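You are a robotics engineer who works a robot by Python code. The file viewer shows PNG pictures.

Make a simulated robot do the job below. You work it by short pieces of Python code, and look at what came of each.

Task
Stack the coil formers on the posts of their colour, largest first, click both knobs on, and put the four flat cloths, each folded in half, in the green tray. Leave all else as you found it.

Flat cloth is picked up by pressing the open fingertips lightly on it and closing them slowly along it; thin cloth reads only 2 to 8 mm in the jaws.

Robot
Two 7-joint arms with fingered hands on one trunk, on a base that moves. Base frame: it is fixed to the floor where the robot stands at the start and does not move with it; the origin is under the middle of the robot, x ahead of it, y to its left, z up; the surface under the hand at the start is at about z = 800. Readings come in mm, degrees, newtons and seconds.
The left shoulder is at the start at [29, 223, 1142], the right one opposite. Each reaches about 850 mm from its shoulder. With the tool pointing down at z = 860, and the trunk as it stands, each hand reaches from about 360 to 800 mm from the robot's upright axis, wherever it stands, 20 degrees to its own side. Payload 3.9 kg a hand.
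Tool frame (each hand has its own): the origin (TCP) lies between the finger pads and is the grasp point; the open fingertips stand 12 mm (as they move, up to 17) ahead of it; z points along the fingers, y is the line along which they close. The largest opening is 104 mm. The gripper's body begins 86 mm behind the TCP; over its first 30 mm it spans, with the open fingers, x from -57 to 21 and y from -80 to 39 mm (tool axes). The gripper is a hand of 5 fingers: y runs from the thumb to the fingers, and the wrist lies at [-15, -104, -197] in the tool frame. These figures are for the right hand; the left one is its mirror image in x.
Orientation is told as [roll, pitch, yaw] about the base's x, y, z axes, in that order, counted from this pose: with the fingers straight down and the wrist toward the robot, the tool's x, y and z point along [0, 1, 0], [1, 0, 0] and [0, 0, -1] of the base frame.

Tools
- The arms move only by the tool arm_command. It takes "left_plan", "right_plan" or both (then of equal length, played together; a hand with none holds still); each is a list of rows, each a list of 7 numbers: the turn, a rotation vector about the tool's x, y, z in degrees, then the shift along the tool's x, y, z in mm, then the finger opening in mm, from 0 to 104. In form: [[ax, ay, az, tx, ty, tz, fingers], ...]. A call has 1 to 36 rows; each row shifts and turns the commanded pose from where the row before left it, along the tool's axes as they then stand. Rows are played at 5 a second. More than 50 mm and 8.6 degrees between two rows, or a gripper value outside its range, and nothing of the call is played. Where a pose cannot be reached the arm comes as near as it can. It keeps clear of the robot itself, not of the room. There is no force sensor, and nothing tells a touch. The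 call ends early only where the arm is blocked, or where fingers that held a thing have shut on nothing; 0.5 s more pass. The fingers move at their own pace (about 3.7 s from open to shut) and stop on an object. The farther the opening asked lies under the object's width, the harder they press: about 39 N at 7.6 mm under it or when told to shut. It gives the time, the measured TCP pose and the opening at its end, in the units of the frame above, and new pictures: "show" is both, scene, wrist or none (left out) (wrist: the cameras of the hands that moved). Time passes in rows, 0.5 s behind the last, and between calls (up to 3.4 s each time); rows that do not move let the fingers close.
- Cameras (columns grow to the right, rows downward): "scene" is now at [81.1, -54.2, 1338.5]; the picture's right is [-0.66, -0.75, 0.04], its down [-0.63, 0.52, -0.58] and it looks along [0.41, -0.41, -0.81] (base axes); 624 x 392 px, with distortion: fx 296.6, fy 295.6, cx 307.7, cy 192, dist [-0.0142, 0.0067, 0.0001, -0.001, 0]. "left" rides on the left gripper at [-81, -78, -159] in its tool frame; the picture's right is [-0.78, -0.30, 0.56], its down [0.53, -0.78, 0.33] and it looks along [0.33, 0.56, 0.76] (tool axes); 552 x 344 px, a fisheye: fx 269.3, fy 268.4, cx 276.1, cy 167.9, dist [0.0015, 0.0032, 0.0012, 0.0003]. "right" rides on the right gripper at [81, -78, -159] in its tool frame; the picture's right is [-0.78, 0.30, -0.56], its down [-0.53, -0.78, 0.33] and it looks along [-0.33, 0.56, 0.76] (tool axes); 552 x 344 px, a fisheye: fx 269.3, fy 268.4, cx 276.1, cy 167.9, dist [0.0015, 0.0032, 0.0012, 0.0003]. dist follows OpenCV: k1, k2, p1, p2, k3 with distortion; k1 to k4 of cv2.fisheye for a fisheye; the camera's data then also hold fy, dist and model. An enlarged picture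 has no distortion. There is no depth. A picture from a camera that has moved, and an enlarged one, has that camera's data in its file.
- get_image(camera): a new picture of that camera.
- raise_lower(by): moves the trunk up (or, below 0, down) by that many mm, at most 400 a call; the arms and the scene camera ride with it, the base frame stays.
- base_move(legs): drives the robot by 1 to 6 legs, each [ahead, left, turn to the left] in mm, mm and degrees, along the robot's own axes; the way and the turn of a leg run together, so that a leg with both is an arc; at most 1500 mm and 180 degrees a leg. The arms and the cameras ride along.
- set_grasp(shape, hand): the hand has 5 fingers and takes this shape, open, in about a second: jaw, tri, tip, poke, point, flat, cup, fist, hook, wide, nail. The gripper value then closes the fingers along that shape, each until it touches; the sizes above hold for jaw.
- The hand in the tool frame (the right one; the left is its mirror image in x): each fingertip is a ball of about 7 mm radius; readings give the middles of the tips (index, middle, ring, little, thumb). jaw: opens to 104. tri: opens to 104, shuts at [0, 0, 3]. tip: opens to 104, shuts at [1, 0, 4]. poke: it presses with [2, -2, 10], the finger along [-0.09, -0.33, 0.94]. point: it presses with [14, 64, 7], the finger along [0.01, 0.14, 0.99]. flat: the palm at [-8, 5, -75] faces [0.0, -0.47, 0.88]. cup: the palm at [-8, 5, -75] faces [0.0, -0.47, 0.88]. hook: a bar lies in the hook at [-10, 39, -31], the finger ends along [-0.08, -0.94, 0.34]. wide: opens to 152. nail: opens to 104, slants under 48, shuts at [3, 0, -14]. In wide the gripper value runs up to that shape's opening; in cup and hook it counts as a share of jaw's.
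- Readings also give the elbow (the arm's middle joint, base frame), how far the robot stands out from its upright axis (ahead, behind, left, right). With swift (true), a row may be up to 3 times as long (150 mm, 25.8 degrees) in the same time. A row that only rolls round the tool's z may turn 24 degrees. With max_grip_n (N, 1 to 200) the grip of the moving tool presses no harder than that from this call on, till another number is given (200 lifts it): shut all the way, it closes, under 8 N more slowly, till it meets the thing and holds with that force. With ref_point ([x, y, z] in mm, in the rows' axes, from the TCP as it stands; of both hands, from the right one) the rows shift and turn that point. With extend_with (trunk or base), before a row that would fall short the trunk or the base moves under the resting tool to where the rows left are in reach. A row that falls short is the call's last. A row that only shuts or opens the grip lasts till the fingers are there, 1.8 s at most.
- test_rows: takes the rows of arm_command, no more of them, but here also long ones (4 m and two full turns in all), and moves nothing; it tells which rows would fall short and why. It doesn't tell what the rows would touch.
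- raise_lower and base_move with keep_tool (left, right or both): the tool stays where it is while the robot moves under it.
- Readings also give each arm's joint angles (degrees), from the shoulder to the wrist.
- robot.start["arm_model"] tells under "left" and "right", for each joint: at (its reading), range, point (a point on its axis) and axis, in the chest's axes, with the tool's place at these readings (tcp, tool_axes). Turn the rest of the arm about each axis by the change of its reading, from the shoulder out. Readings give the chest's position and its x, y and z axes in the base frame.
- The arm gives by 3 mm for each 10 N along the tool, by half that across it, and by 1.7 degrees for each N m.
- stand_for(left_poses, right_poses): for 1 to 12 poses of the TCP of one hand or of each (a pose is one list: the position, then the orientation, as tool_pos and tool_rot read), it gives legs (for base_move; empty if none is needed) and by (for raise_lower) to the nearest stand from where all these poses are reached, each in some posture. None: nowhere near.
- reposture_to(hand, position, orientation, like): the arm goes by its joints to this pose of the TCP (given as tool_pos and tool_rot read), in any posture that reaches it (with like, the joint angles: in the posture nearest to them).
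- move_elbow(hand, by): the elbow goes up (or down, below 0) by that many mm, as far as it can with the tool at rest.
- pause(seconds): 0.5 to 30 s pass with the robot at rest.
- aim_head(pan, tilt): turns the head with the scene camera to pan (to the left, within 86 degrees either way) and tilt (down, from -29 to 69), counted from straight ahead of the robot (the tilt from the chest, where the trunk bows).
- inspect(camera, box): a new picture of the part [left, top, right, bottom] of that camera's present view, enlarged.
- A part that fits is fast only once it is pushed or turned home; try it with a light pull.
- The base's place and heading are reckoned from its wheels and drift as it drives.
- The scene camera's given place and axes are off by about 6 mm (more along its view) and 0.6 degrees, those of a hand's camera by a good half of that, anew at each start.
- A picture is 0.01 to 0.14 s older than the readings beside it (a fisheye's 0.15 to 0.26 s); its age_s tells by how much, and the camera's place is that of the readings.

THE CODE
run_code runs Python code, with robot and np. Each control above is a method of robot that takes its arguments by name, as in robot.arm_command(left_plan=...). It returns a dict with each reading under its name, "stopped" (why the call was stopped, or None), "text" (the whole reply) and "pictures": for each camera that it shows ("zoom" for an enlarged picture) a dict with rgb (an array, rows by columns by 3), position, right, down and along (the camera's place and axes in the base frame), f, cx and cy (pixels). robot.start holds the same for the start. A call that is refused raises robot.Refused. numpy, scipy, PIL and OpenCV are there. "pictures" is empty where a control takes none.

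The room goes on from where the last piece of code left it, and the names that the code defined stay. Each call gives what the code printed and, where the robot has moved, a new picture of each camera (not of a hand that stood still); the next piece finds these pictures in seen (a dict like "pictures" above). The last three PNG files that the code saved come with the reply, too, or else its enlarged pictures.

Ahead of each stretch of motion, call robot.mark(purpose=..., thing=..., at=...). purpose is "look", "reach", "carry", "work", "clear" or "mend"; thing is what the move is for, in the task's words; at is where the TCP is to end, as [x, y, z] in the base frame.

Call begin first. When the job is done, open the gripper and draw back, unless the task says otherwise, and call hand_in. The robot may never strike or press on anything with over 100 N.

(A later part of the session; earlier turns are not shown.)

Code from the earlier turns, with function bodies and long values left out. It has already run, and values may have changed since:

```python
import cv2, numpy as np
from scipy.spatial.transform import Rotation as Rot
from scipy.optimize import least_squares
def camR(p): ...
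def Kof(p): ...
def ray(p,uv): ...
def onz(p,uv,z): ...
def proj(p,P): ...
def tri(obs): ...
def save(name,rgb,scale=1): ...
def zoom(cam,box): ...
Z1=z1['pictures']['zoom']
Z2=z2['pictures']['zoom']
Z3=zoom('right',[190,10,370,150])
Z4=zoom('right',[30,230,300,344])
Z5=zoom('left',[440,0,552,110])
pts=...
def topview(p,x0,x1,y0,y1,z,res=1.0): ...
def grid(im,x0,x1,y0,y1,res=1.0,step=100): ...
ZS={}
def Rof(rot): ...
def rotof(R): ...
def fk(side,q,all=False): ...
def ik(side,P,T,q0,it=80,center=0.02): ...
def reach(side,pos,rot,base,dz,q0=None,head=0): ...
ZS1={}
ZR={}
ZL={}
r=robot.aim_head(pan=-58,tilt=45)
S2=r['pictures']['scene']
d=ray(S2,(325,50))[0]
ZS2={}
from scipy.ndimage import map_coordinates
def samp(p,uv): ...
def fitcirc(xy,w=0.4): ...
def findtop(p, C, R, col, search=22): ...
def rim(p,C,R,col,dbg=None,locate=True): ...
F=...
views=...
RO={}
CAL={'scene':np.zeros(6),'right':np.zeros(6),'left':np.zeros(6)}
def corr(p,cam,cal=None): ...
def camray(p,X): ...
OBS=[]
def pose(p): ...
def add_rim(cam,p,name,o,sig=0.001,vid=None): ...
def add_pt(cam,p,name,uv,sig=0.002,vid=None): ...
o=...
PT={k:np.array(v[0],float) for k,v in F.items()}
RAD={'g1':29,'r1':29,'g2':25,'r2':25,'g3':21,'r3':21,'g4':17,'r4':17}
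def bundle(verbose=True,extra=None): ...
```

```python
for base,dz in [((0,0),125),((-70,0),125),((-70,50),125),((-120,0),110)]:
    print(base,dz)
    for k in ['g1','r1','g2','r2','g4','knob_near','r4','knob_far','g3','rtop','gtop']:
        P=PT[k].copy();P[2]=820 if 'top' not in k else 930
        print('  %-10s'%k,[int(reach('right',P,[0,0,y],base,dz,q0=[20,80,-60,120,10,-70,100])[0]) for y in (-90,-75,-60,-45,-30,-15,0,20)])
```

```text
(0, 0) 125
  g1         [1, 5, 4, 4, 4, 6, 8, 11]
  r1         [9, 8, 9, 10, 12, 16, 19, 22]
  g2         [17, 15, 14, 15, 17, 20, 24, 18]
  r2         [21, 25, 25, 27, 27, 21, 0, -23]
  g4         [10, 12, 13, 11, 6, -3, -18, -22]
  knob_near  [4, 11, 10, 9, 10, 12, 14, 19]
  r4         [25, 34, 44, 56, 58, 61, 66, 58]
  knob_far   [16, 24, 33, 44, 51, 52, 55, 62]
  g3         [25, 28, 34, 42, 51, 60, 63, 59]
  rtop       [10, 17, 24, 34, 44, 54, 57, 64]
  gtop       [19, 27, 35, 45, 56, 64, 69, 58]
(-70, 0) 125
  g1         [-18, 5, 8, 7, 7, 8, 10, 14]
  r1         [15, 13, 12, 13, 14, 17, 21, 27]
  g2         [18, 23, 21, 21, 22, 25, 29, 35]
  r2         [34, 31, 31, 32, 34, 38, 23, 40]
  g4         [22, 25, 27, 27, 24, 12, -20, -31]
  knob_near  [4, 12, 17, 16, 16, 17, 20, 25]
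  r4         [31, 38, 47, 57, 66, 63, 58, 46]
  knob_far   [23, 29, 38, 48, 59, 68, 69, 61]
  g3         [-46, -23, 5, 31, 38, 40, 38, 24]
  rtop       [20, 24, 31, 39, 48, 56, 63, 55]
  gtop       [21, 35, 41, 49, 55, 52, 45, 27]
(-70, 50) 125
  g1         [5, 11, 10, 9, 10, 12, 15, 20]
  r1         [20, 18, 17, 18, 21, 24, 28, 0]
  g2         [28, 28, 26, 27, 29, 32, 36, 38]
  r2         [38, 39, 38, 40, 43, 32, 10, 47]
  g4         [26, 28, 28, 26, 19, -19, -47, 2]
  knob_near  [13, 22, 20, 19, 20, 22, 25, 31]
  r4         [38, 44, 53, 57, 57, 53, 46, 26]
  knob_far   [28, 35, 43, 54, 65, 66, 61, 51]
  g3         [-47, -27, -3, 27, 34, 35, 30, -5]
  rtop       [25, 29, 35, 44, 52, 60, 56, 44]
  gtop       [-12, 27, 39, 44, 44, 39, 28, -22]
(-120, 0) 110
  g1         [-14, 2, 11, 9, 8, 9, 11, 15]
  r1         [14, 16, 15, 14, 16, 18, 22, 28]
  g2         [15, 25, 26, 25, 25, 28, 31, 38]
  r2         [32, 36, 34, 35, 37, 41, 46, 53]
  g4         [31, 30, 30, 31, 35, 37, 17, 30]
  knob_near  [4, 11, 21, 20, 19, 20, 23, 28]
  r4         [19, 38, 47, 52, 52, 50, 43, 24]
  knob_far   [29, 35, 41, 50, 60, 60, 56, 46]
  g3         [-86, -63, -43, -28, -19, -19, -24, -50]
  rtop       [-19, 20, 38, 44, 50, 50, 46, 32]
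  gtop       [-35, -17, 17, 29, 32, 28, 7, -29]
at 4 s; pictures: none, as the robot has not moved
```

```python
robot.mark(purpose='reach',thing='coil formers',at=[212,-417,1080])
r=robot.raise_lower(by=125)
print(r['text'])
def shots(cam,vid,keys,pic=None,zf=4.5,verbose=True):
    p=pic or robot.get_image(camera=cam)['pictures'][cam]
    h,w=p['rgb'].shape[:2];pc=corr(p,cam);out={}
    for k in keys:
        uv=proj(pc,PT[k])
        if not(12<uv[0]<w-12 and 12<uv[1]<h-12):continue
        hw=max(w/zf/2,1.5*RAD[k]*p['f']/np.linalg.norm(PT[k]-p['position'])*(1 if cam!='scene' else 1.5))
        b=[max(uv[0]-hw,0),max(uv[1]-hw,0),min(uv[0]+hw,w),min(uv[1]+hw,h)]
        z=zoom(cam,b);zc=corr(z,cam)
        o=rim(zc,PT[k],RAD[k],k[0])
        if o is None or o[3]<45 or abs(o[1]-RAD[k])>1.2: 
            if verbose:print(k,'rejected',None if o is None else o)
            continue
        if verbose:print(k,cam,o[0],'d',o[0]-PT[k],'R %.1f res %.2f n %d'%o[1:])
        out[k]=o
        if vid: OBS.append(dict(cam=cam,p=pose(z),d=camray(zc,o[0]),n=k,rad=o[1]/np.linalg.norm(o[0]-zc['position']),sig=0.001,vid=vid))
    return out
shots('scene','S3',RAD);shots('right','R1',RAD);shots('left','L1',RAD)
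bundle()
save('a.png',robot.get_image(camera='right')['pictures']['right']['rgb'],1.5)
```

```text
t: 5.7
left_tool_pos: [502.9, -11.1, 1057.0]
left_tool_rot: [0.1, 0.1, 0.0]
left_opening: 103.5
left_shape: jaw
left_fingertips: [[-5.7, 58.3, 2.9], [10.6, 58.6, 3.9], [27.0, 60.1, -0.3], [42.8, 57.4, -19.4], [-0.2, -58.8, 1.8]]
left_joint angles: [55.6, 5.5, -50.1, 97.7, 18.3, -105.2, 52.9]
left_elbow: [288.0, 239.0, 1096.0]
right_tool_pos: [282.1, -417.6, 1083.5]
right_tool_rot: [0.1, 0.0, -0.1]
right_opening: 103.7
right_shape: jaw
right_fingertips: [[5.6, 58.0, 2.4], [-10.8, 58.3, 3.4], [-27.9, 59.0, -0.3], [-43.0, 57.2, -19.3], [-0.1, -58.1, 1.8]]
right_joint angles: [10.4, 140.4, -45.8, 137.6, 48.8, -5.9, 74.0]
right_elbow: [-20.0, -443.0, 1512.0]
trunk travel left (down, up): [-384.0, 7.0]
robot x, y, heading: [0.6, -1.9, 0.2]
stands out: [580.0, 310.0, 300.0, 520.0]
chest position: [-29.4, -2.7, 1269.7]
chest axes: [[1.0, 0.0, -0.0008], [0.0, 1.0, 0.0021], [0.0008, -0.0021, 1.0]]
head pan, tilt: [-58.1, 45.0]
g1 rejected None
r1 rejected (array([ 135.5, -426.1,  821.4]), np.float64(28.719562823324136), np.float64(0.11010508729409807), 36)
g2 scene [ 209.2 -445.3  821.4] d [ 0.5 -1.4  0. ] R 24.8 res 0.11 n 68
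r2 scene [ 198.5 -539.4  821.4] d [ 0.7 -1.5  0. ] R 24.7 res 0.17 n 70
g3 scene [ 606.8 -313.   821.4] d [ 1.9 -0.9  0. ] R 20.9 res 0.18 n 65
r3 scene [ 530.1 -306.5  821.4] d [ 1.3 -0.9  0. ] R 20.8 res 0.17 n 70
g4 rejected (array([ 122.8, -565.3,  821.4]), np.float64(16.917975554532788), np.float64(0.11073025618537358), 35)
r4 scene [ 481.1 -497.6  821.4] d [ 1.5 -1.7  0. ] R 16.8 res 0.14 n 69
g1 right [ 142.4 -322.9  821.4] d [-0.2  1.   0. ] R 28.8 res 0.14 n 72
g2 right [ 208.6 -443.7  821.4] d [-0.   0.2  0. ] R 24.8 res 0.05 n 72
r2 right [ 197.7 -538.1  821.4] d [-0.1 -0.2  0. ] R 24.8 res 0.06 n 68
g3 right [ 606.6 -311.2  821.4] d [1.7 0.9 0. ] R 20.9 res 0.08 n 72
r3 right [ 530.1 -304.9  821.4] d [1.3 0.7 0. ] R 20.9 res 0.08 n 72
r4 right [ 480.7 -496.3  821.4] d [ 1.1 -0.4  0. ] R 16.9 res 0.06 n 72
g3 left [ 605.5 -313.7  821.4] d [ 0.6 -1.6  0. ] R 20.9 res 0.12 n 72
r3 left [ 529.  -307.2  821.4] d [ 0.2 -1.6  0. ] R 20.9 res 0.07 n 72
g1 [ 143.3 -326.   818.3] [1.4 1.7 3.4]
r1 [ 135.8 -427.6  818.3] [1.6 2.1 3.4]
g2 [ 209.9 -446.9  818.2] [1.8 2.1 3.4]
r2 [ 199.  -541.8  818.2] [2.  2.5 3.4]
g3 [ 609.  -313.7  818.2] [2.9 2.4 3.4]
r3 [ 532.2 -307.3  818.2] [2.6 2.2 3.4]
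g4 [ 123.2 -567.4  818.3] [1.9 2.7 3.4]
r4 [ 483.1 -499.4  818.2] [2.7 2.7 3.4]
rtop [ 561.8 -402.9  894.1] [3.8 2.8 3.7]
gtop [ 560.7 -506.1  894.1] [4.  3.3 3.7]
orange_c [ 646.7 -285.2  803.8] [3.5 2.6 3.8]
plate_c [ 602.  -351.6  813.4] [3.1 2.6 3.5]
plate_c2 [ 523.8 -350.7  813.4] [2.7 2.4 3.5]
knob_far [ 491.5 -416.6  825.6] [3.5 2.6 4.1]
knob_near [ 216.3 -369.4  825.6] [1.7 2.  4.1]
{'scene': [-2.01, 2.35, -3.25, -0.09, -0.19, 0.07], 'right': [3.12, 2.51, 4.99, 0.2, 0.18, -0.4], 'left': [-0.18, -1.08, -1.99, 0.05, -0.02, -0.05]} scale 0.9970846926327822 cost 8.1810204547823 299
at 6 s; pictures: scene, right, left, a.png
```

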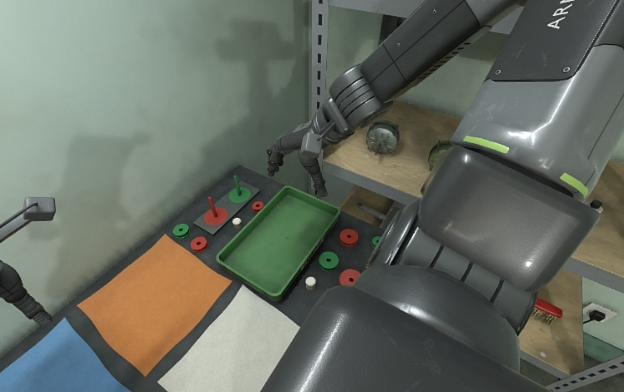

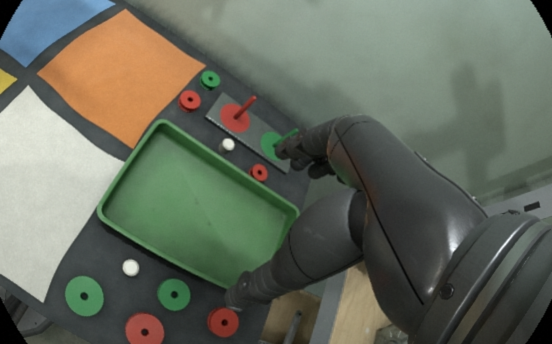

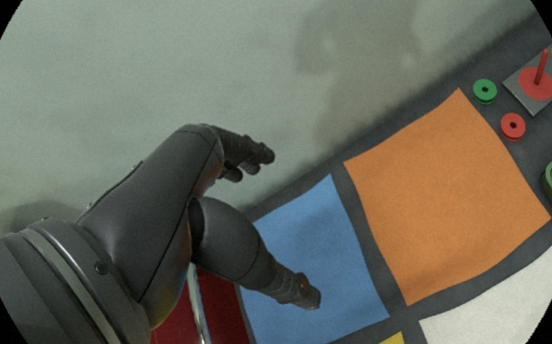

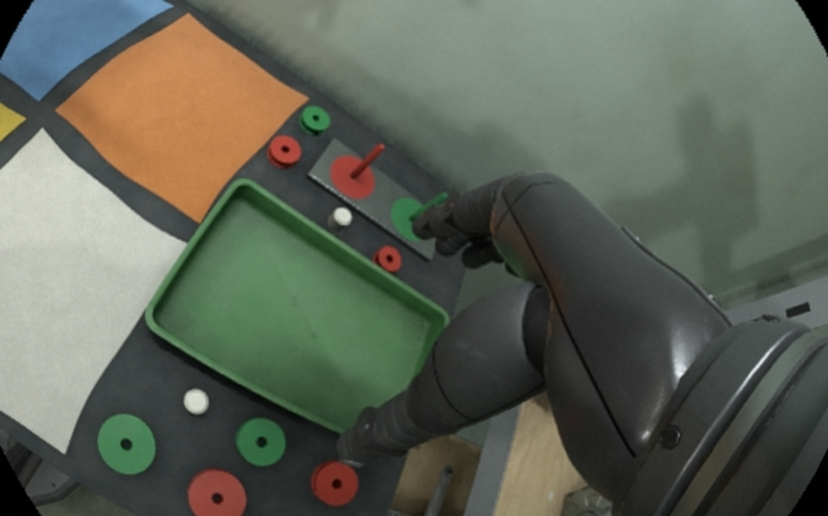

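```python
PT['rd']=np.array([562,-403,813.]);PT['gd']=np.array([561,-506,813.])
def disc(zc,k,R=33):
    o=rim(zc,PT[k],R,k[0],locate=False)
    return o
for nm,cam,z,vid in [('S0','scene',ZS['posts'],'S0'),('S2','scene',ZS2['posts'],'S2'),('S1','scene',ZS1['posts'],'S1'),('R0','right',ZR['posts'],'R0'),('R0b','right',Z3,None),('R1','right',zoom('right',[205,80,310,185]),'R1'),('S3','scene',zoom('scene',[180,165,284,235]),'S3')]:
    for k in('rd','gd'):
        zc=corr(z,cam);o=disc(zc,k);print(nm,k,o)
        if vid and o is not None and o[3]>40: OBS.append(dict(cam=cam,p=pose(z),d=camray(zc,o[0]),n=k,rad=None,sig=0.001,vid=vid))
bundle()
for o in OBS:o['st']=0
robot.mark(purpose='reach',thing='coil formers',at=[212,-417,1080])
r=robot.base_move(legs=[[-70,0,0]])
print(r['text'])
shots('scene',None,RAD);shots('right',None,RAD)
save('a.png',robot.get_image(camera='right')['pictures']['right']['rgb'],1.5)
```

```text
S0 rd (array([ 564.2, -404.4,  813. ]), np.float64(33.98807338422771), np.float64(0.08095212410862018), 67)
S0 gd (array([ 563.5, -508.2,  813. ]), np.float64(33.91015197858651), np.float64(0.0565532420412822), 66)
S2 rd (array([ 564.3, -404.3,  813. ]), np.float64(34.0096629750013), np.float64(0.09231491603449626), 67)
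S2 gd (array([ 563.7, -508.2,  813. ]), np.float64(33.9054576356372), np.float64(0.10495640100667458), 66)
S1 rd (array([ 564.1, -405.1,  813. ]), np.float64(33.98618709666723), np.float64(0.07242562457860657), 68)
S1 gd (array([ 563.4, -509. ,  813. ]), np.float64(33.91823203262918), np.float64(0.07029116209945485), 46)
R0 rd (array([ 564.3, -403.9,  813. ]), np.float64(34.026499223762485), np.float64(0.0957045919986399), 67)
R0 gd (array([ 563.6, -507.9,  813. ]), np.float64(33.996911936022805), np.float64(0.12747656557700537), 38)
R0b rd (array([ 564.1, -403.7,  813. ]), np.float64(34.130471021890955), np.float64(0.10551081056222245), 67)
R0b gd (array([ 563.6, -507.6,  813. ]), np.float64(33.978079828012305), np.float64(0.15336680868048447), 38)
R1 rd (array([ 564.6, -403.5,  813. ]), np.float64(34.06458747284759), np.float64(0.07004799150052321), 67)
R1 gd (array([ 564. , -507.6,  813. ]), np.float64(34.00093334930012), np.float64(0.09383067035464876), 46)
S3 rd (array([ 564.5, -404.5,  813. ]), np.float64(34.025993079951455), np.float64(0.10633037972040427), 69)
S3 gd (array([ 563.8, -508.3,  813. ]), np.float64(33.93346808529986), np.float64(0.09597226286930294), 65)
g1 [ 143.2 -326.   818.3] [1.4 1.7 3.4]
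r1 [ 135.8 -427.6  818.3] [1.6 2.1 3.4]
g2 [ 209.8 -446.9  818.3] [1.8 2.1 3.4]
r2 [ 199.  -541.7  818.3] [2.  2.5 3.4]
g3 [ 609.  -313.8  818.3] [2.9 2.4 3.4]
r3 [ 532.2 -307.3  818.3] [2.6 2.2 3.4]
g4 [ 123.1 -567.4  818.3] [1.9 2.7 3.4]
r4 [ 483.1 -499.4  818.3] [2.7 2.7 3.4]
rtop [ 561.9 -402.9  894. ] [3.8 2.7 3.7]
gtop [ 560.7 -506.2  894. ] [4.  3.3 3.7]
orange_c [ 646.6 -285.2  803.9] [3.5 2.6 3.8]
plate_c [ 602.  -351.6  813.4] [3.1 2.6 3.5]
plate_c2 [ 523.8 -350.7  813.4] [2.7 2.4 3.5]
knob_far [ 491.5 -416.6  825.7] [3.4 2.6 4.1]
knob_near [ 216.3 -369.4  825.7] [1.7 2.  4. ]
rd [ 563.1 -403.6  814.3] [3.  2.5 3.6]
gd [ 562.5 -507.2  814.3] [3.4 3.1 3.9]
{'scene': [-1.97, 2.45, -3.29, -0.08, -0.19, 0.07], 'right': [3.27, 2.5, 5.0, 0.19, 0.16, -0.39], 'left': [-0.18, -1.09, -2.03, 0.05, -0.02, -0.05]} scale 0.9970592743812441 cost 8.281087227680821 332
t: 7.4
left_tool_pos: [430.9, -11.8, 1058.1]
left_tool_rot: [0.2, 0.0, -0.1]
left_opening: 103.7
left_shape: jaw
left_fingertips: [[-5.7, 58.3, 2.9], [10.6, 58.6, 3.9], [27.0, 60.1, -0.3], [42.8, 57.4, -19.4], [-0.2, -58.8, 1.8]]
left_joint angles: [55.8, 5.4, -50.1, 97.7, 18.3, -105.2, 52.9]
left_elbow: [217.0, 238.0, 1097.0]
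right_tool_pos: [208.9, -417.9, 1084.0]
right_tool_rot: [0.1, 0.0, -0.1]
right_opening: 103.7
right_shape: jaw
right_fingertips: [[5.6, 58.0, 2.4], [-10.8, 58.3, 3.4], [-27.9, 59.0, -0.3], [-43.0, 57.2, -19.3], [-0.1, -58.1, 1.8]]
right_joint angles: [10.4, 140.5, -45.8, 137.5, 48.8, -5.8, 74.0]
right_elbow: [-93.0, -442.0, 1512.0]
trunk travel left (down, up): [-384.0, 7.0]
robot x, y, heading: [-70.5, -0.8, -0.2]
stands out: [580.0, 310.0, 300.0, 520.0]
chest position: [-101.8, -2.3, 1269.7]
chest axes: [[1.0, -0.0017, -0.0004], [0.0017, 1.0, 0.0019], [0.0004, -0.0019, 1.0]]
head pan, tilt: [-58.1, 45.0]
g1 scene [ 143.4 -326.4  818.3] d [ 0.2 -0.5  0. ] R 28.9 res 0.12 n 71
r1 scene [ 136.1 -428.1  818.3] d [ 0.3 -0.5  0. ] R 28.9 res 0.11 n 68
g2 scene [ 210.2 -447.3  818.3] d [ 0.4 -0.4  0. ] R 24.9 res 0.13 n 68
r2 scene [ 199.2 -542.2  818.3] d [ 0.2 -0.4  0. ] R 24.9 res 0.10 n 69
g3 scene [ 609.4 -314.   818.3] d [ 0.4 -0.3  0. ] R 20.9 res 0.24 n 63
r3 scene [ 532.7 -307.4  818.3] d [ 0.5 -0.1  0. ] R 20.9 res 0.17 n 66
g4 scene [ 123.4 -568.   818.3] d [ 0.3 -0.6  0. ] R 17.0 res 0.17 n 69
r4 scene [ 483.7 -499.7  818.3] d [ 0.6 -0.3  0. ] R 16.8 res 0.16 n 60
g1 right [ 144.  -326.2  818.3] d [ 0.8 -0.2  0. ] R 28.9 res 0.05 n 72
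r1 right [ 136.5 -427.7  818.3] d [ 0.7 -0.1  0. ] R 28.9 res 0.06 n 71
g2 right [ 210.4 -446.9  818.3] d [0.6 0.  0. ] R 24.9 res 0.07 n 72
r2 rejected None
g3 right [ 607.3 -314.2  818.3] d [-1.7 -0.4  0. ] R 20.8 res 0.16 n 71
r3 right [ 531.1 -307.9  818.3] d [-1.1 -0.6  0. ] R 20.9 res 0.11 n 72
g4 right [ 123.7 -567.4  818.3] d [ 0.6 -0.1  0. ] R 17.0 res 0.04 n 70
r4 right [ 482.4 -498.8  818.3] d [-0.7  0.6  0. ] R 16.7 res 0.18 n 50
at 7 s; pictures: scene, right, left, a.png
```

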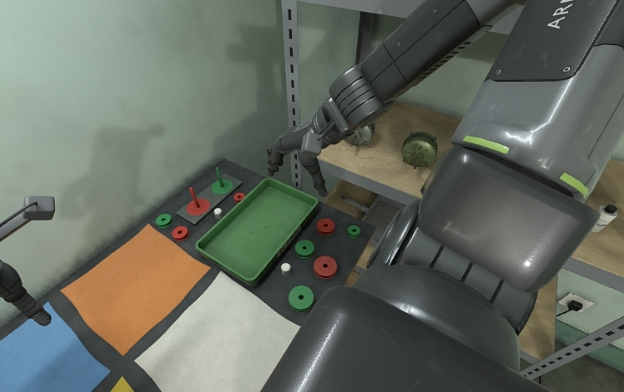

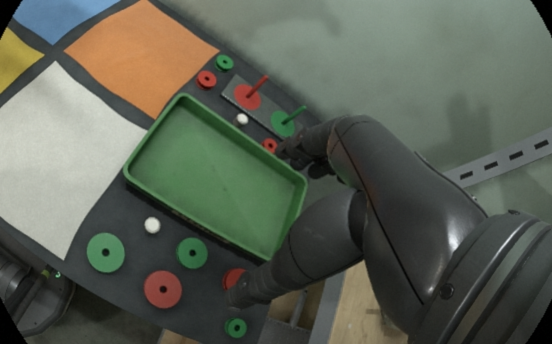

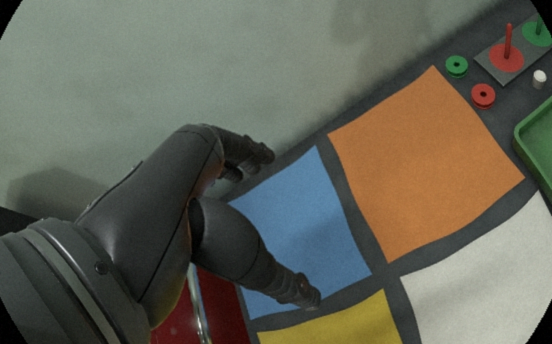

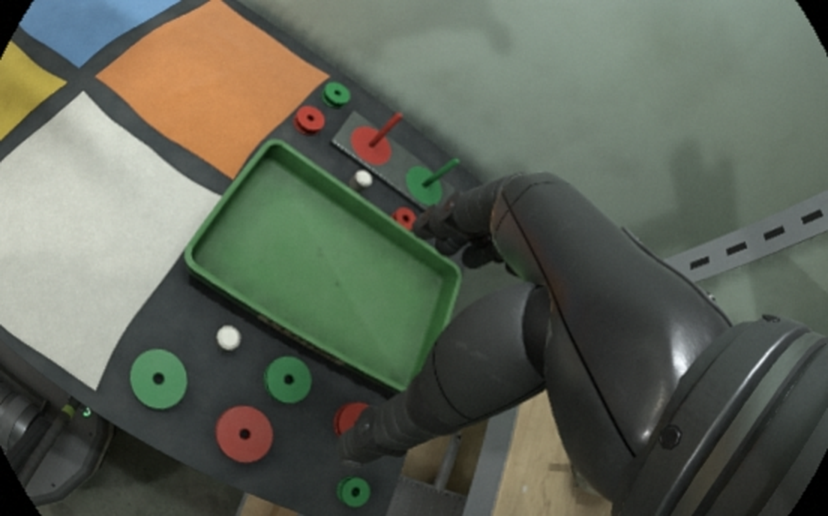

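```python
shots('scene','S4',RAD,verbose=False);shots('right','R2',['g1','r1','g2','g4','r3','g3'],verbose=False);shots('left','L2',RAD,verbose=False)
zc=zoom('left',[470,10,552,100]);o=disc(corr(zc,'left'),'rd');print(o)
if o and o[3]>40:OBS.append(dict(cam='left',p=pose(zc),d=camray(corr(zc,'left'),o[0]),n='rd',rad=None,sig=0.001,vid='L2'))
bundle()
from scipy.spatial.transform import Slerp
ST={}
def upd(r):
    global LAST
    LAST=r
    for s in('left','right'):
        ST[s]=dict(p=np.array(r[s+'_tool_pos'],float),R=Rof(r[s+'_tool_rot']),o=r[s+'_opening'],q=r[s+'_joint angles'],tips=np.array(r[s+'_fingertips']))
    return r
def dense(p0,Rm0,wps):
    # wps: (pos, rot(rpy or matrix), grip, v mm/row, blend)
    P=[np.array(p0,float)]+[np.array(w[0],float) for w in wps]
    Rs=[Rm0]+[(Rof(w[1]) if np.ndim(w[1])==1 else w[1]) for w in wps]
    n=len(wps);N=60;u=np.linspace(0,n,n*N+1);seg=np.minimum(np.maximum(np.ceil(u-1e-9).astype(int)-1,0),n-1);f=u-seg
    P=np.array(P);pos=P[seg]+(P[seg+1]-P[seg])*f[:,None];ur=u.copy()
    L=np.linalg.norm(np.diff(P,axis=0),axis=1)
    for i in range(1,n):
        b=wps[i-1][4] if len(wps[i-1])>4 else 0
        if b<=0 or L[i-1]<1e-6 or L[i]<1e-6:continue
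        a0=min(b/L[i-1],0.5 if i>1 else 0.95);a1=min(b/L[i],0.5 if i<n-1 else 0.95)
        A=P[i]+(P[i-1]-P[i])*a0;B=P[i]+(P[i+1]-P[i])*a1
        m=(u>i-a0)&(u<i+a1);t=np.where(u[m]<i,0.5*(u[m]-(i-a0))/a0,0.5+0.5*(u[m]-i)/a1)[:,None]
        pos[m]=(1-t)**2*A+2*t*(1-t)*P[i]+t**2*B
    rot=Slerp(np.arange(n+1),Rot.from_matrix(np.array(Rs)))(np.clip(ur,0,n))
    return pos,rot,np.array([wps[s][2] for s in seg],float),np.array([wps[s][3] for s in seg],float)
def timing(ds,da,v,acc=22,amax=7.8):
    ds=np.maximum(np.maximum(ds,da*v/amax),1e-6)
    vv=np.r_[3.0,np.minimum(v[1:],v[:-1]),3.0] if len(v)>1 else np.array([3.,3.])
    for i in range(1,len(vv)):vv[i]=min(vv[i],np.sqrt(vv[i-1]**2+2*acc*ds[i-1]))
    for i in range(len(vv)-2,-1,-1):vv[i]=min(vv[i],np.sqrt(vv[i+1]**2+2*acc*ds[i]))
    return np.r_[0,np.cumsum(ds/((vv[1:]+vv[:-1])/2))]
def torows(pos,rot,g,T,n):
    ts=np.linspace(0,T[-1],n+1);p=np.stack([np.interp(ts,T,pos[:,k]) for k in range(3)],1)
    Rr=Slerp(T,rot)(np.clip(ts,0,T[-1])).as_matrix();gi=g[np.minimum(np.searchsorted(T,ts-1e-6),len(g)-1)]
    return [[*map(float,np.degrees(Rot.from_matrix(Rr[i].T@Rr[i+1]).as_rotvec())),*map(float,Rr[i].T@(p[i+1]-p[i])),float(gi[i+1])] for i in range(n)]
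def mkrows(W,start=None):
    D={s:dense(*((start or {}).get(s) or (ST[s]['p'],ST[s]['R'])),w) for s,w in W.items()}
    ds=np.max([np.linalg.norm(np.diff(d[0],axis=0),axis=1) for d in D.values()],0)
    da=np.max([np.degrees((d[1][:-1].inv()*d[1][1:]).magnitude()) for d in D.values()],0)
    v=np.min([d[3][1:] for d in D.values()],0)
    T=timing(ds,da,v);n=max(1,int(np.ceil(T[-1]-0.05)))
    return {s+'_plan':torows(d[0],d[1],d[2],T,n) for s,d in D.items()}
def brief(r,sides=('right',)):
    print('t',r['t'],'stopped:',r['stopped'])
    for s in sides: print(' ',s,r[s+'_tool_pos'],r[s+'_tool_rot'],'open',r[s+'_opening'],'q',r[s+'_joint angles'],'elbow',r[s+'_elbow'],'\n   tips',r[s+'_fingertips'])
    ex=[l for l in r['text'].split('\n') if not l.startswith(('t:','left_','right_','trunk travel','robot x','stands out','chest','head pan'))]
    if ex:print('  !!',ex)
def test(right=None,left=None):
    W={s:w for s,w in(('right',right),('left',left)) if w};rows=mkrows(W)
    print('rows',len(list(rows.values())[0]));t=robot.test_rows(**rows);print(t['text']);return t
def go(right=None,left=None,start=None,tail=0,quiet=False,**kw):
    W={s:w for s,w in(('right',right),('left',left)) if w};rows=mkrows(W,start)
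    for k in rows: rows[k]+= [[0]*6+[rows[k][-1][6]]]*tail
    n=len(list(rows.values())[0]);assert n<=36,n
    r=upd(robot.arm_command(**rows,**kw))
    if not quiet:print('rows',n,end=' ');brief(r,list(W))
    return r
robot.mark(purpose='reach',thing='largest green coil former',at=[143,-326,880])
r=upd(robot.set_grasp(shape='tri',hand='right'));brief(r)
CH=np.array(r['chest position']);CA=np.array(r['chest axes']).T
for yaw in(0,-20):
    test(right=[([150,-335,940],[0,0,yaw],80,45,40),([143,-326,875],[0,0,yaw],80,30),([143,-326,818],[0,0,yaw],80,30)])
```

```text
(array([ 563.1, -402.7,  814.3]), np.float64(33.794214270144145), np.float64(0.17434950286016004), 62)
g1 [ 142.8 -325.2  819.8] [1.4 1.5 3.2]
r1 [ 135.3 -426.5  819.8] [1.6 1.8 3.2]
g2 [ 209.1 -445.8  819.8] [1.7 1.9 3.2]
r2 [ 198.3 -540.3  819.7] [1.9 2.2 3.2]
g3 [ 607.1 -313.2  819.7] [2.6 2.2 3.2]
r3 [ 530.6 -306.7  819.7] [2.3 2.  3.2]
g4 [ 122.7 -565.9  819.8] [1.9 2.3 3.2]
r4 [ 481.5 -498.3  819.7] [2.5 2.4 3.2]
rtop [ 560.1 -402.1  895.2] [3.6 2.5 3.5]
gtop [ 558.9 -505.1  895.2] [3.8 3.1 3.5]
orange_c [ 644.6 -284.7  805.5] [3.1 2.4 3.6]
plate_c [ 600.1 -350.9  814.9] [2.8 2.4 3.3]
plate_c2 [ 522.1 -350.   814.9] [2.5 2.2 3.3]
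knob_far [ 489.9 -415.7  827.1] [3.3 2.4 3.9]
knob_near [ 215.5 -368.6  827.1] [1.6 1.8 3.9]
rd [ 561.4 -402.7  815.8] [2.7 2.3 3.3]
gd [ 560.6 -506.   815.8] [3.2 2.8 3.8]
{'scene': [-1.96, 2.57, -3.16, -0.1, -0.17, 0.09], 'right': [2.81, 2.87, 3.75, 0.23, 0.15, -0.35], 'left': [-0.23, -0.45, -3.23, 0.06, 0.0, -0.02]} scale 0.9938578835071452 cost 11.086243629563148 417
t 8.3 stopped: None
  right [210.0, -417.7, 1083.9] [0.1, 0.0, -0.1] open 102.3 q [10.4, 140.5, -45.8, 137.5, 48.8, -5.8, 74.0] elbow [-92.0, -442.0, 1513.0] 
   tips [[8.2, 57.9, 2.3], [-8.6, 58.9, 3.8], [-24.9, -8.1, -50.3], [-36.9, -9.3, -54.5], [-0.1, -58.1, 1.8]]
rows 10
right hand would fall short: row 3, 4, 5 (row 3: joint 4 at its end (1 is at the shoulder); short by 22.0 mm and 0.0 degrees; another posture of the arm reaches the last pose; with extend_with the robot looks for a place from which the rows are in reach)
right fingertips at the last pose, as now bent (base frame): [[200.0, -317.0, 816.0], [201.0, -334.0, 815.0], [134.0, -350.0, 870.0], [133.0, -362.0, 874.0], [83.0, -325.0, 817.0]]
rows 10
right hand would fall short: row 3, 4, 5, 6 (row 3: joint 4 at its end (1 is at the shoulder); short by 42.0 mm and 5.0 degrees; another posture of the arm reaches the last pose; with extend_with the robot looks for a place from which the rows are in reach)
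right fingertips at the last pose, as now bent (base frame): [[199.0, -338.0, 816.0], [194.0, -354.0, 815.0], [126.0, -346.0, 870.0], [121.0, -357.0, 874.0], [87.0, -305.0, 817.0]]
at 8 s; pictures: scene, 109_zoom.png, 110_zoom.png, 111_zoom.png
```

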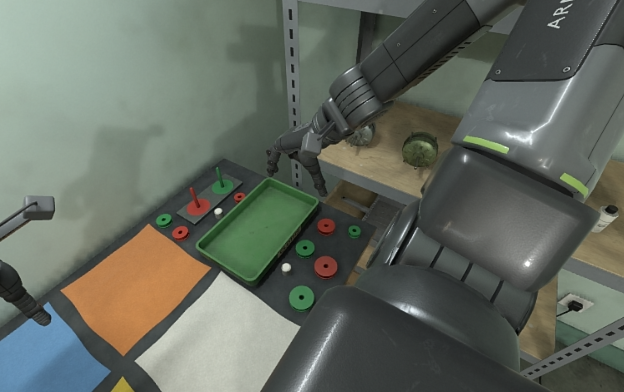

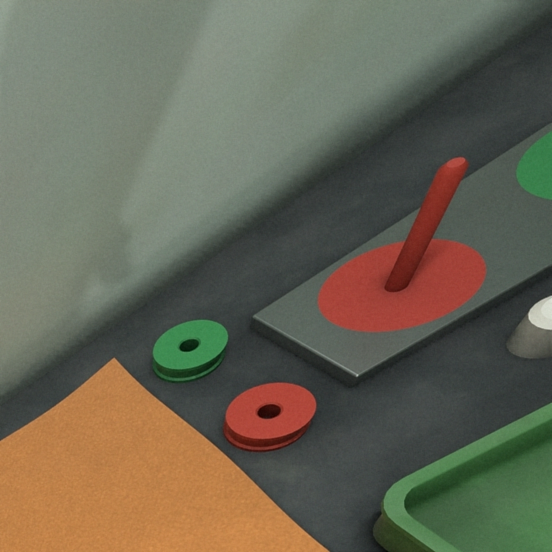

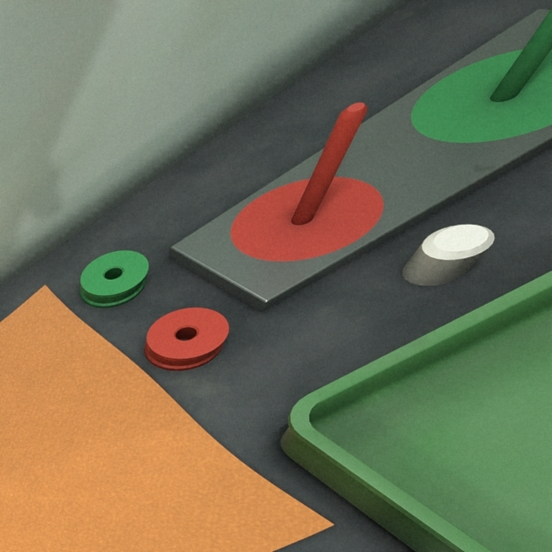

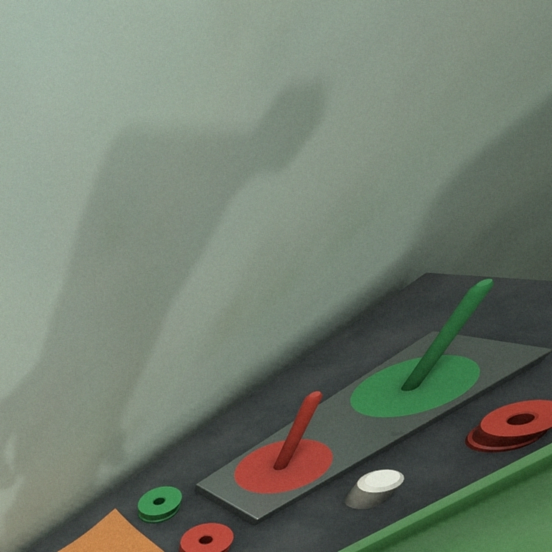

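```python
w=[([205,-410,915],[0,0,0],80,45,70),([143,-325,862],[0,0,0],80,35)]
t=test(right=w)
print({k:v for k,v in t.items() if k not in('text','pictures')})
if 'fall short' not in t['text'] or 'no row' in t['text']:
    r=go(right=w,tail=1)
    shots('right','R3',RAD)
    save('a.png',robot.get_image(camera='right')['pictures']['right']['rgb'],2)
```

```text
rows 9
every row is in reach
right fingertips at the last pose, as now bent (base frame): [[200.0, -316.0, 860.0], [201.0, -333.0, 859.0], [134.0, -349.0, 914.0], [133.0, -361.0, 918.0], [83.0, -324.0, 861.0]]
{'stopped': None, 'every row is in reach': '', 'right fingertips at the last pose, as now bent (base frame)': [[200.0, -316.0, 860.0], [201.0, -333.0, 859.0], [134.0, -349.0, 914.0], [133.0, -361.0, 918.0], [83.0, -324.0, 861.0]]}
rows 10 t 11.1 stopped: None
  right [143.0, -324.9, 862.5] [0.1, 0.0, -0.1] open 79.2 q [25.6, 90.6, -90.0, 139.1, -15.2, -49.5, 100.1] elbow [-55.0, -551.0, 1255.0] 
   tips [[9.6, 47.0, 4.6], [-8.7, 46.6, 3.8], [-24.6, -6.9, -55.0], [-35.9, -8.4, -61.7], [0.4, -48.5, 2.7]]
  !! ["right joints allow a turn about the tool's z of: [90.0, -40.0]"]
g1 right [ 141.  -324.4  819.8] d [-1.8  0.8  0. ] R 28.7 res 0.04 n 68
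r1 rejected (array([ 133.5, -425.4,  819.8]), np.float64(28.665236069766348), np.float64(0.04984997491671095), 25)
g2 rejected None
r2 rejected None
r3 right [ 527.6 -306.1  819.7] d [-3.   0.6  0. ] R 20.9 res 0.17 n 71
g4 rejected None
r4 rejected None
at 11 s; pictures: scene, right, a.png
```

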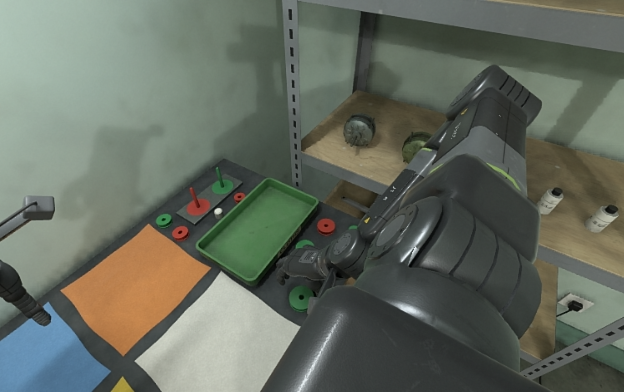

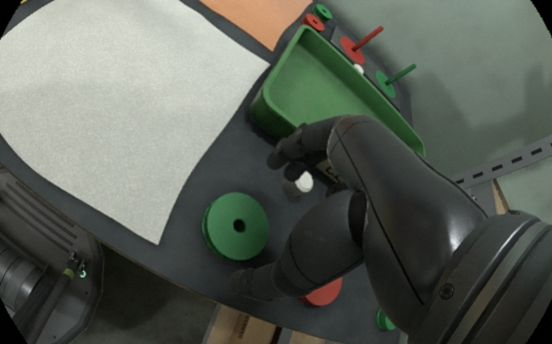

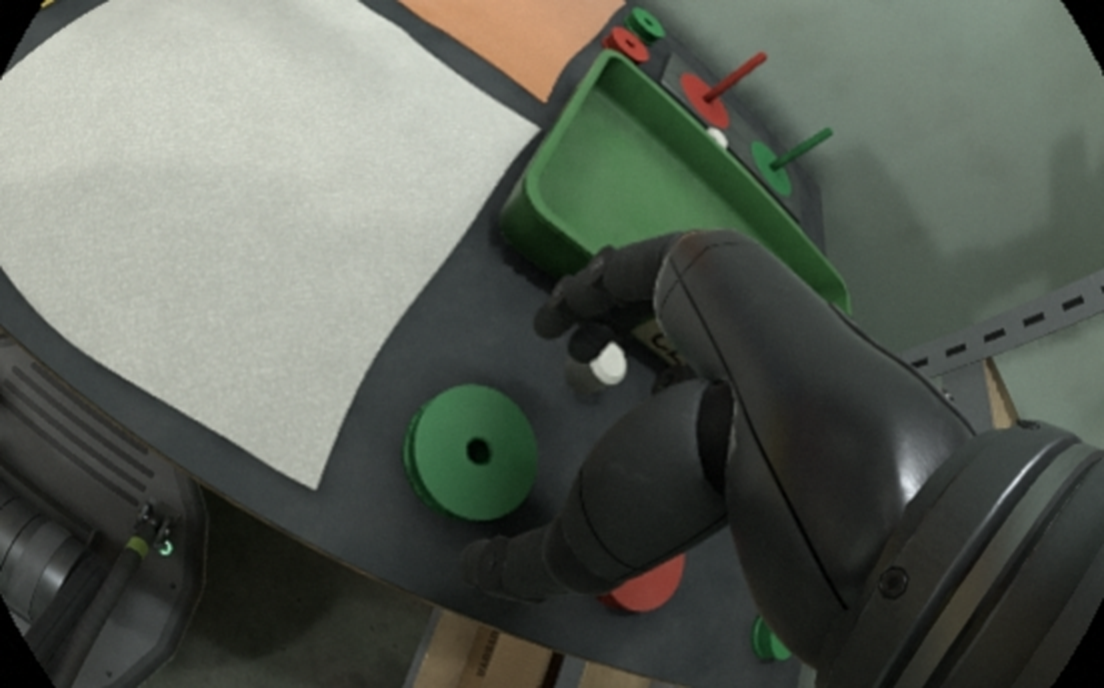

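```python
bundle()
def draw_ball(im,pc,X,rad,col,s=1):
    d=np.array(X)-pc['position'];d/=np.linalg.norm(d);a=np.cross(d,[0,0,1.]);a/=np.linalg.norm(a);b=np.cross(d,a)
    for t in np.radians(np.arange(0,360,15)):
        q=proj(pc,X+rad*(np.cos(t)*a+np.sin(t)*b));cv2.circle(im,tuple(int(round((v+.5)*s-.5)) for v in q),1,col,-1)
def draw_circ(im,pc,C,R,col,s=1,step=10):
    for t in np.radians(np.arange(0,360,step)):
        q=proj(pc,np.array(C)+R*np.array([np.cos(t),np.sin(t),0]));cv2.circle(im,tuple(int(round((v+.5)*s-.5)) for v in q),1,col,-1)
def bright(rgb,g=0.6): return (255*(np.asarray(rgb)/255.)**g).astype(np.uint8)
def big(rgb,s): return cv2.resize(np.asarray(rgb),None,fx=s,fy=s,interpolation=cv2.INTER_CUBIC)
z=zoom('right',[190,135,340,315]);zc=corr(z,'right');im=big(bright(z['rgb']),2)
for i in(0,1,4):draw_ball(im,zc,ST['right']['p']+ST['right']['R']@ST['right']['tips'][i],7,(255,255,0),2)
draw_circ(im,zc,PT['g1'],29,(255,0,0),2);draw_circ(im,zc,PT['g1']-[0,0,16],29,(255,0,255),2)
save('a.png',im);ZA=z
```

```text
g1 [ 143.3 -326.   818. ] [1.3 1.4 2.9]
r1 [ 136.  -427.7  818. ] [1.4 1.6 2.9]
g2 [ 210.1 -447.   818. ] [1.5 1.6 2.9]
r2 [ 199.3 -541.8  818. ] [1.7 1.9 2.9]
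g3 [ 609.  -313.5  818. ] [2.2 2.  2.9]
r3 [ 532.3 -307.1  818. ] [2.  1.8 2.9]
g4 [ 123.4 -567.6  818. ] [1.7 1.9 2.9]
r4 [ 483.3 -499.2  818. ] [2.1 2.1 2.9]
rtop [ 562.2 -402.8  893.6] [3.3 2.3 3.3]
gtop [ 561.  -506.   893.6] [3.5 2.8 3.3]
orange_c [ 646.6 -284.9  803.7] [2.8 2.2 3.3]
plate_c [ 602.  -351.3  813.2] [2.4 2.2 3. ]
plate_c2 [ 523.8 -350.4  813.2] [2.1 2.  3. ]
knob_far [ 491.7 -416.5  825.3] [3.  2.2 3.6]
knob_near [ 216.5 -369.4  825.3] [1.5 1.6 3.6]
rd [ 563.2 -403.3  814. ] [2.3 2.1 3. ]
gd [ 562.6 -506.9  814.1] [2.9 2.5 3.5]
{'scene': [-2.04, 2.48, -3.08, -0.1, -0.2, 0.04], 'right': [3.87, 2.51, 5.11, 0.23, 0.08, -0.39], 'left': [-0.33, -0.82, -1.87, 0.06, -0.01, -0.06]} scale 0.9970462923652393 cost 12.277815044847758 431
at 11 s; pictures: a.png
```

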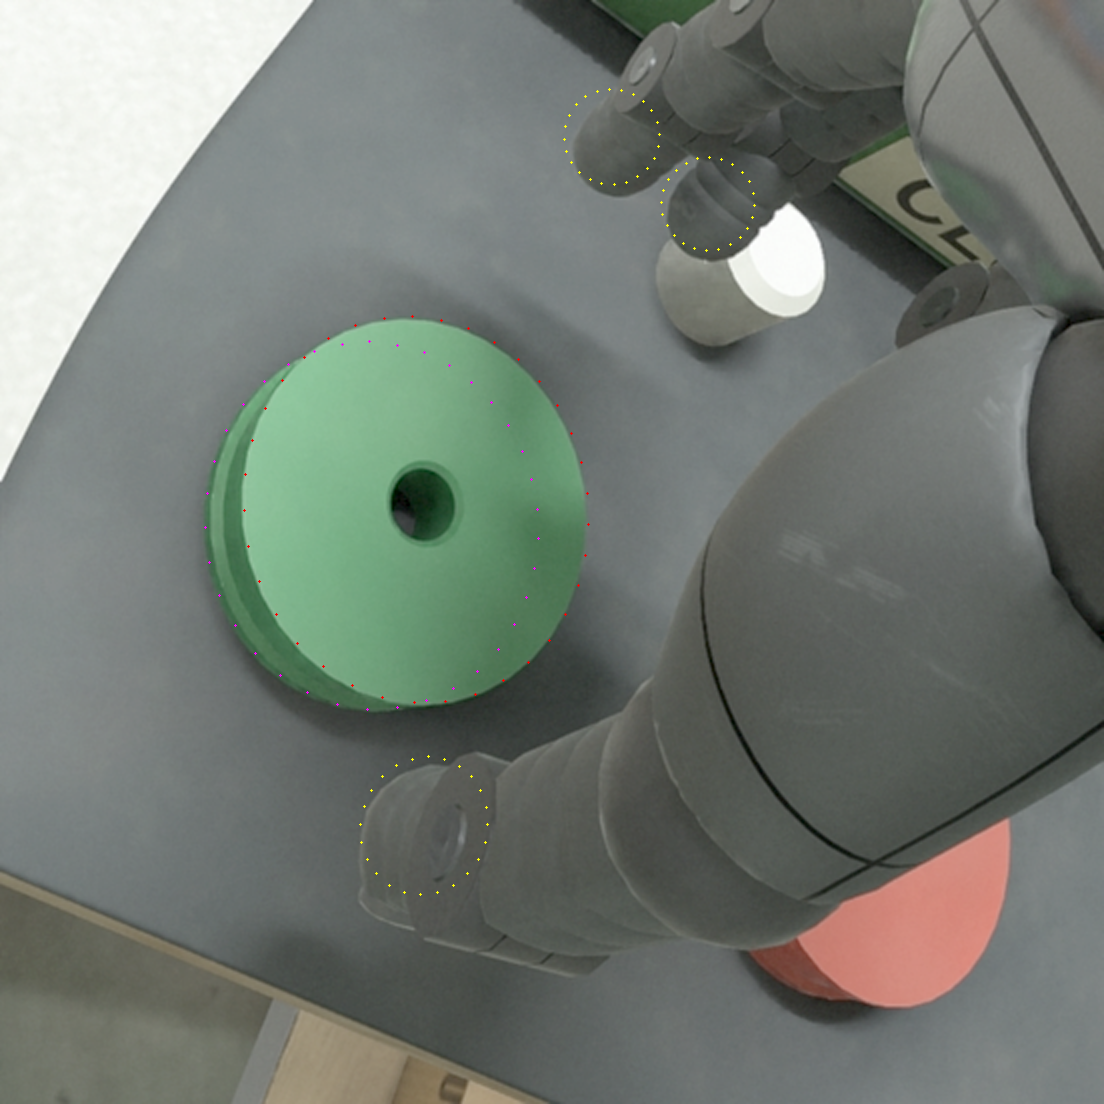

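```python
TIPO=[]
for i,uv in((0,(620,149)),(1,(714,215))):
    uv=(np.array(uv)+.5)/2-.5
    TIPO.append(('right',pose(ZA),camR(ZA)@ray(ZA,uv)[0],ST['right']['p']+ST['right']['R']@ST['right']['tips'][i]))
def extra(P,cal):
    return np.concatenate([(camray(corr(p,c,cal),X)-d)/0.003 for c,p,d,X in TIPO]+[[(P['g1'][2]-816)/2.5]])
bundle(extra=extra)
zc=corr(ZA,'right')
for c,p,d,X in TIPO:print((camray(corr(p,c),X)-d)*200)
print(rim(zc,PT['g1'],29,'g'))
```

```text
g1 [ 144.4 -325.   817.6] [1.  0.9 1.7]
r1 [ 137.3 -426.7  817.6] [1.1 1.1 1.7]
g2 [ 211.4 -445.8  817.6] [1.1 1.  1.7]
r2 [ 200.8 -540.6  817.6] [1.3 1.3 1.7]
g3 [ 609.9 -311.4  817.6] [1.8 1.1 1.7]
r3 [ 533.2 -305.2  817.6] [1.6 1.  1.7]
g4 [ 125.  -566.5  817.6] [1.2 1.4 1.7]
r4 [ 484.7 -497.4  817.6] [1.7 1.3 1.7]
rtop [ 563.2 -400.8  893.3] [3.1 1.5 2.4]
gtop [ 562.2 -503.9  893.2] [3.3 2.1 2.4]
orange_c [ 647.4 -282.7  803.4] [2.5 1.5 2.4]
plate_c [ 602.9 -349.2  812.8] [2.2 1.4 2. ]
plate_c2 [ 524.8 -348.5  812.8] [1.8 1.3 2. ]
knob_far [ 492.8 -414.6  824.9] [2.8 1.5 2.8]
knob_near [ 217.6 -368.2  824.9] [1.2 1.1 2.8]
rd [ 564.3 -401.3  813.6] [2.  1.2 1.9]
gd [ 564.  -504.8  813.6] [2.6 1.8 2.6]
{'scene': [-2.72, 2.65, -2.86, -0.11, -0.3, -0.06], 'right': [2.96, 1.17, 5.65, 0.29, 0.05, -0.5], 'left': [-1.25, -0.47, -0.74, 0.01, -0.08, -0.1]} scale 0.9968242954041209 cost 13.498310572423105 438
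[-0.2 -0.3 -0. ]
[ 0.1 -0.1  0. ]
(array([ 144. , -324.4,  817.6]), np.float64(28.856051862210638), np.float64(0.045577845231871805), 68)
at 11 s; pictures: none, as the robot has not moved
```

```python
robot.mark(purpose='reach',thing='largest green coil former',at=[144,-325,816])
r=go(right=[([144.3,-324.8,815.8],[0,0,0],74,18)])
def grip(side,o,n=1,**kw):
    r=upd(robot.arm_command(**{side+'_plan':[[0]*6+[o]]*n},**kw));brief(r,[side]);return r
r=grip('right',30,max_grip_n=12)
z=zoom('right',[200,125,350,305]);zc=corr(z,'right');im=big(bright(z['rgb']),2)
for i in(0,1,4):draw_ball(im,zc,ST['right']['p']+ST['right']['R']@ST['right']['tips'][i],7,(255,255,0),2)
draw_circ(im,zc,PT['g1'],29,(255,0,0),2);draw_circ(im,zc,PT['g1']-[0,0,16],29,(255,0,255),2)
save('a.png',im);print(rim(zc,PT['g1'],29,'g'))
```

```text
rows 4 t 12.3 stopped: None
  right [143.3, -323.8, 816.2] [0.1, 0.1, -0.1] open 73.5 q [22.8, 83.7, -91.3, 131.3, -20.6, -49.5, 104.0] elbow [-41.0, -547.0, 1219.0] 
   tips [[8.8, 43.9, 4.6], [-8.3, 43.7, 4.2], [-24.6, -6.9, -55.0], [-35.9, -8.4, -61.7], [0.8, -44.7, 2.4]]
  !! ["right joints allow a turn about the tool's z of: [100.0, -40.0]"]
t 13.7 stopped: None
  right [143.5, -324.8, 815.9] [0.1, 0.0, -0.1] open 49.8 q [22.7, 83.8, -91.3, 131.1, -20.7, -49.3, 104.1] elbow [-41.0, -547.0, 1219.0] 
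   tips [[9.7, 32.1, 4.2], [-9.1, 33.1, 4.1], [-25.5, -6.8, -59.9], [-35.7, -7.5, -66.9], [0.4, -33.1, 4.0]]
  !! ["right joints allow a turn about the tool's z of: [100.0, -40.0]"]
(array([ 143.9, -322.6,  817.6]), np.float64(27.185105049727376), np.float64(0.5126886862196223), 36)
at 14 s; pictures: scene, right, a.png
```

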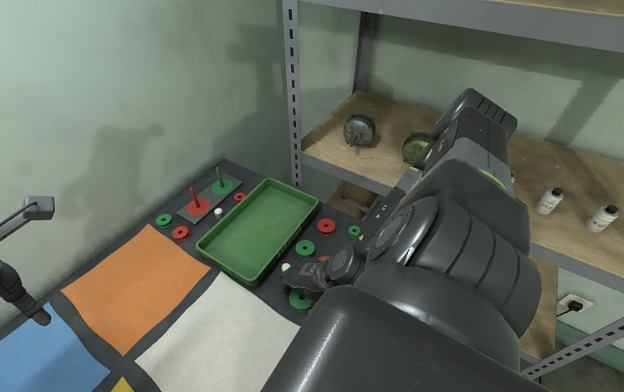

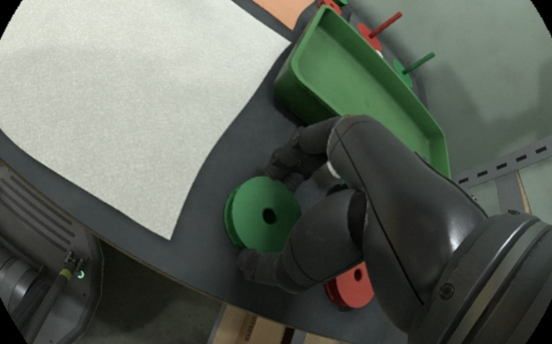

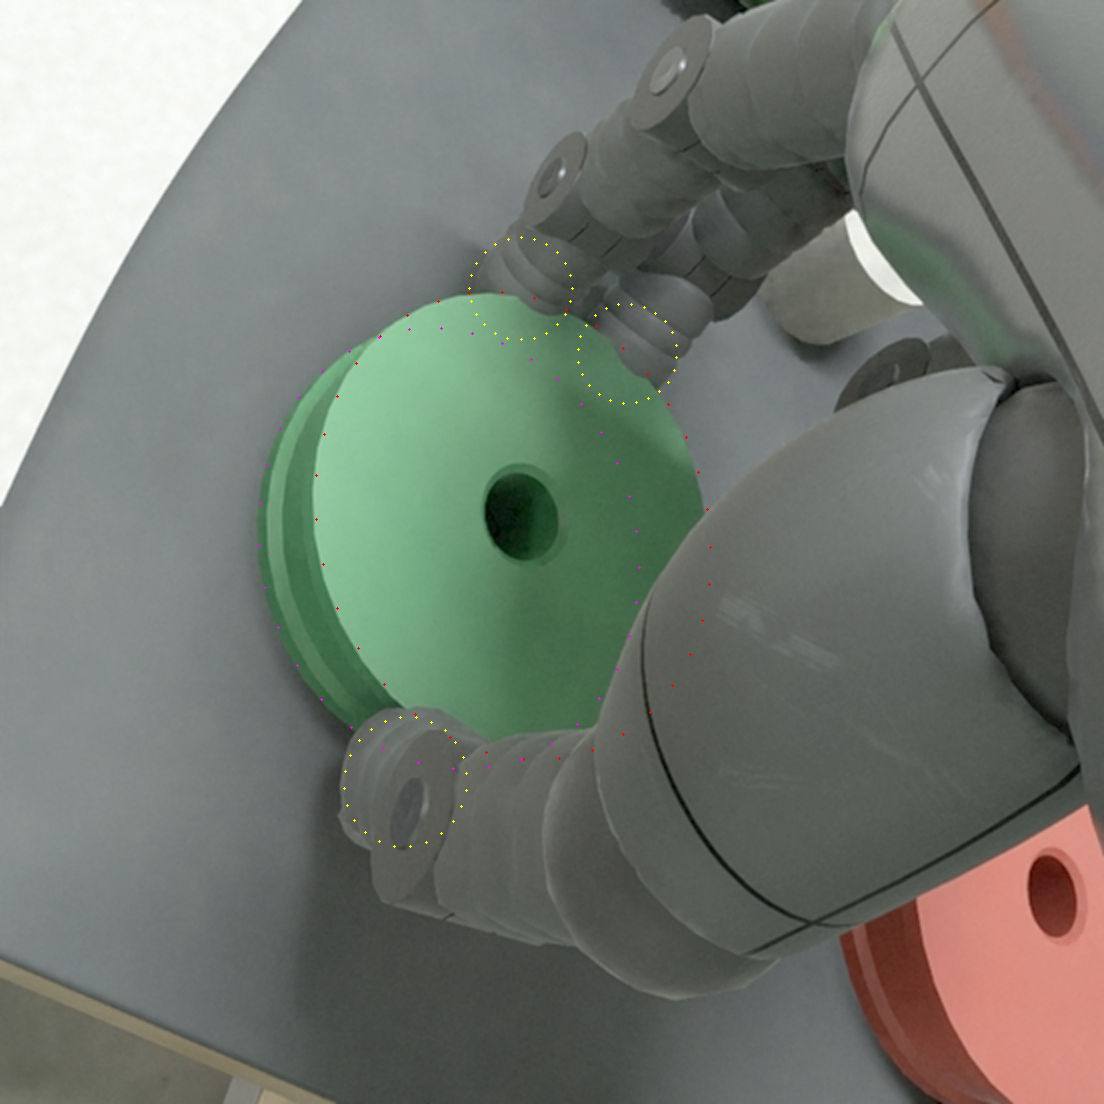

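```python
w=[([146,-326,872],[0,0,0],30,35,30),([270,-375,935],[0,0,0],30,48,60),([530,-493,962],[0,0,0],30,48,30),([563.5,-504.5,945],[0,0,0],30,30)]
t=test(right=w)
if 'every row is in reach' in t:
    robot.mark(purpose='carry',thing='largest green coil former',at=[563,-505,835])
    r=go(right=w,tail=1)
    z=zoom('right',[150,125,350,325]);zc=corr(z,'right');im=big(bright(z['rgb']),2)
    top=ST['right']['p']+[0.8,0.2,1.7]
    draw_circ(im,zc,top,29,(255,0,0),2);draw_circ(im,zc,PT['gd'],34,(255,0,255),2)
    for h in range(0,85,10):draw_circ(im,zc,PT['gd']+[0,0,h],5,(255,255,0),2,30)
    save('a.png',im);ZA=z
    print(disc(zc,'gd',34),disc(corr(zoom('right',[110,90,250,230]),'right'),'rd',34))
```

```text
rows 14
every row is in reach
right fingertips at the last pose, as now bent (base frame): [[596.0, -493.0, 942.0], [597.0, -511.0, 942.0], [557.0, -527.0, 1006.0], [557.0, -538.0, 1013.0], [531.0, -502.0, 943.0]]
rows 15 t 17.9 stopped: None
  right [564.4, -502.1, 946.4] [-0.2, -0.1, 0.3] open 49.6 q [65.8, 44.9, -58.5, 38.5, 77.0, -48.6, -14.1] elbow [165.0, -443.0, 1179.0] 
   tips [[9.7, 32.1, 4.2], [-8.7, 32.1, 3.5], [-24.9, -4.4, -66.5], [-37.1, -4.9, -69.7], [0.4, -33.1, 4.0]]
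  !! ["right joints allow a turn about the tool's z of: [80.0, -10.0]"]
(array([ 558.2, -507.7,  813.6]), np.float64(33.64329558327714), np.float64(1.661157727255521), 12) (array([ 564.8, -401.8,  813.6]), np.float64(34.229127743077406), np.float64(0.051492499264952585), 32)
at 18 s; pictures: scene, right, a.png
```

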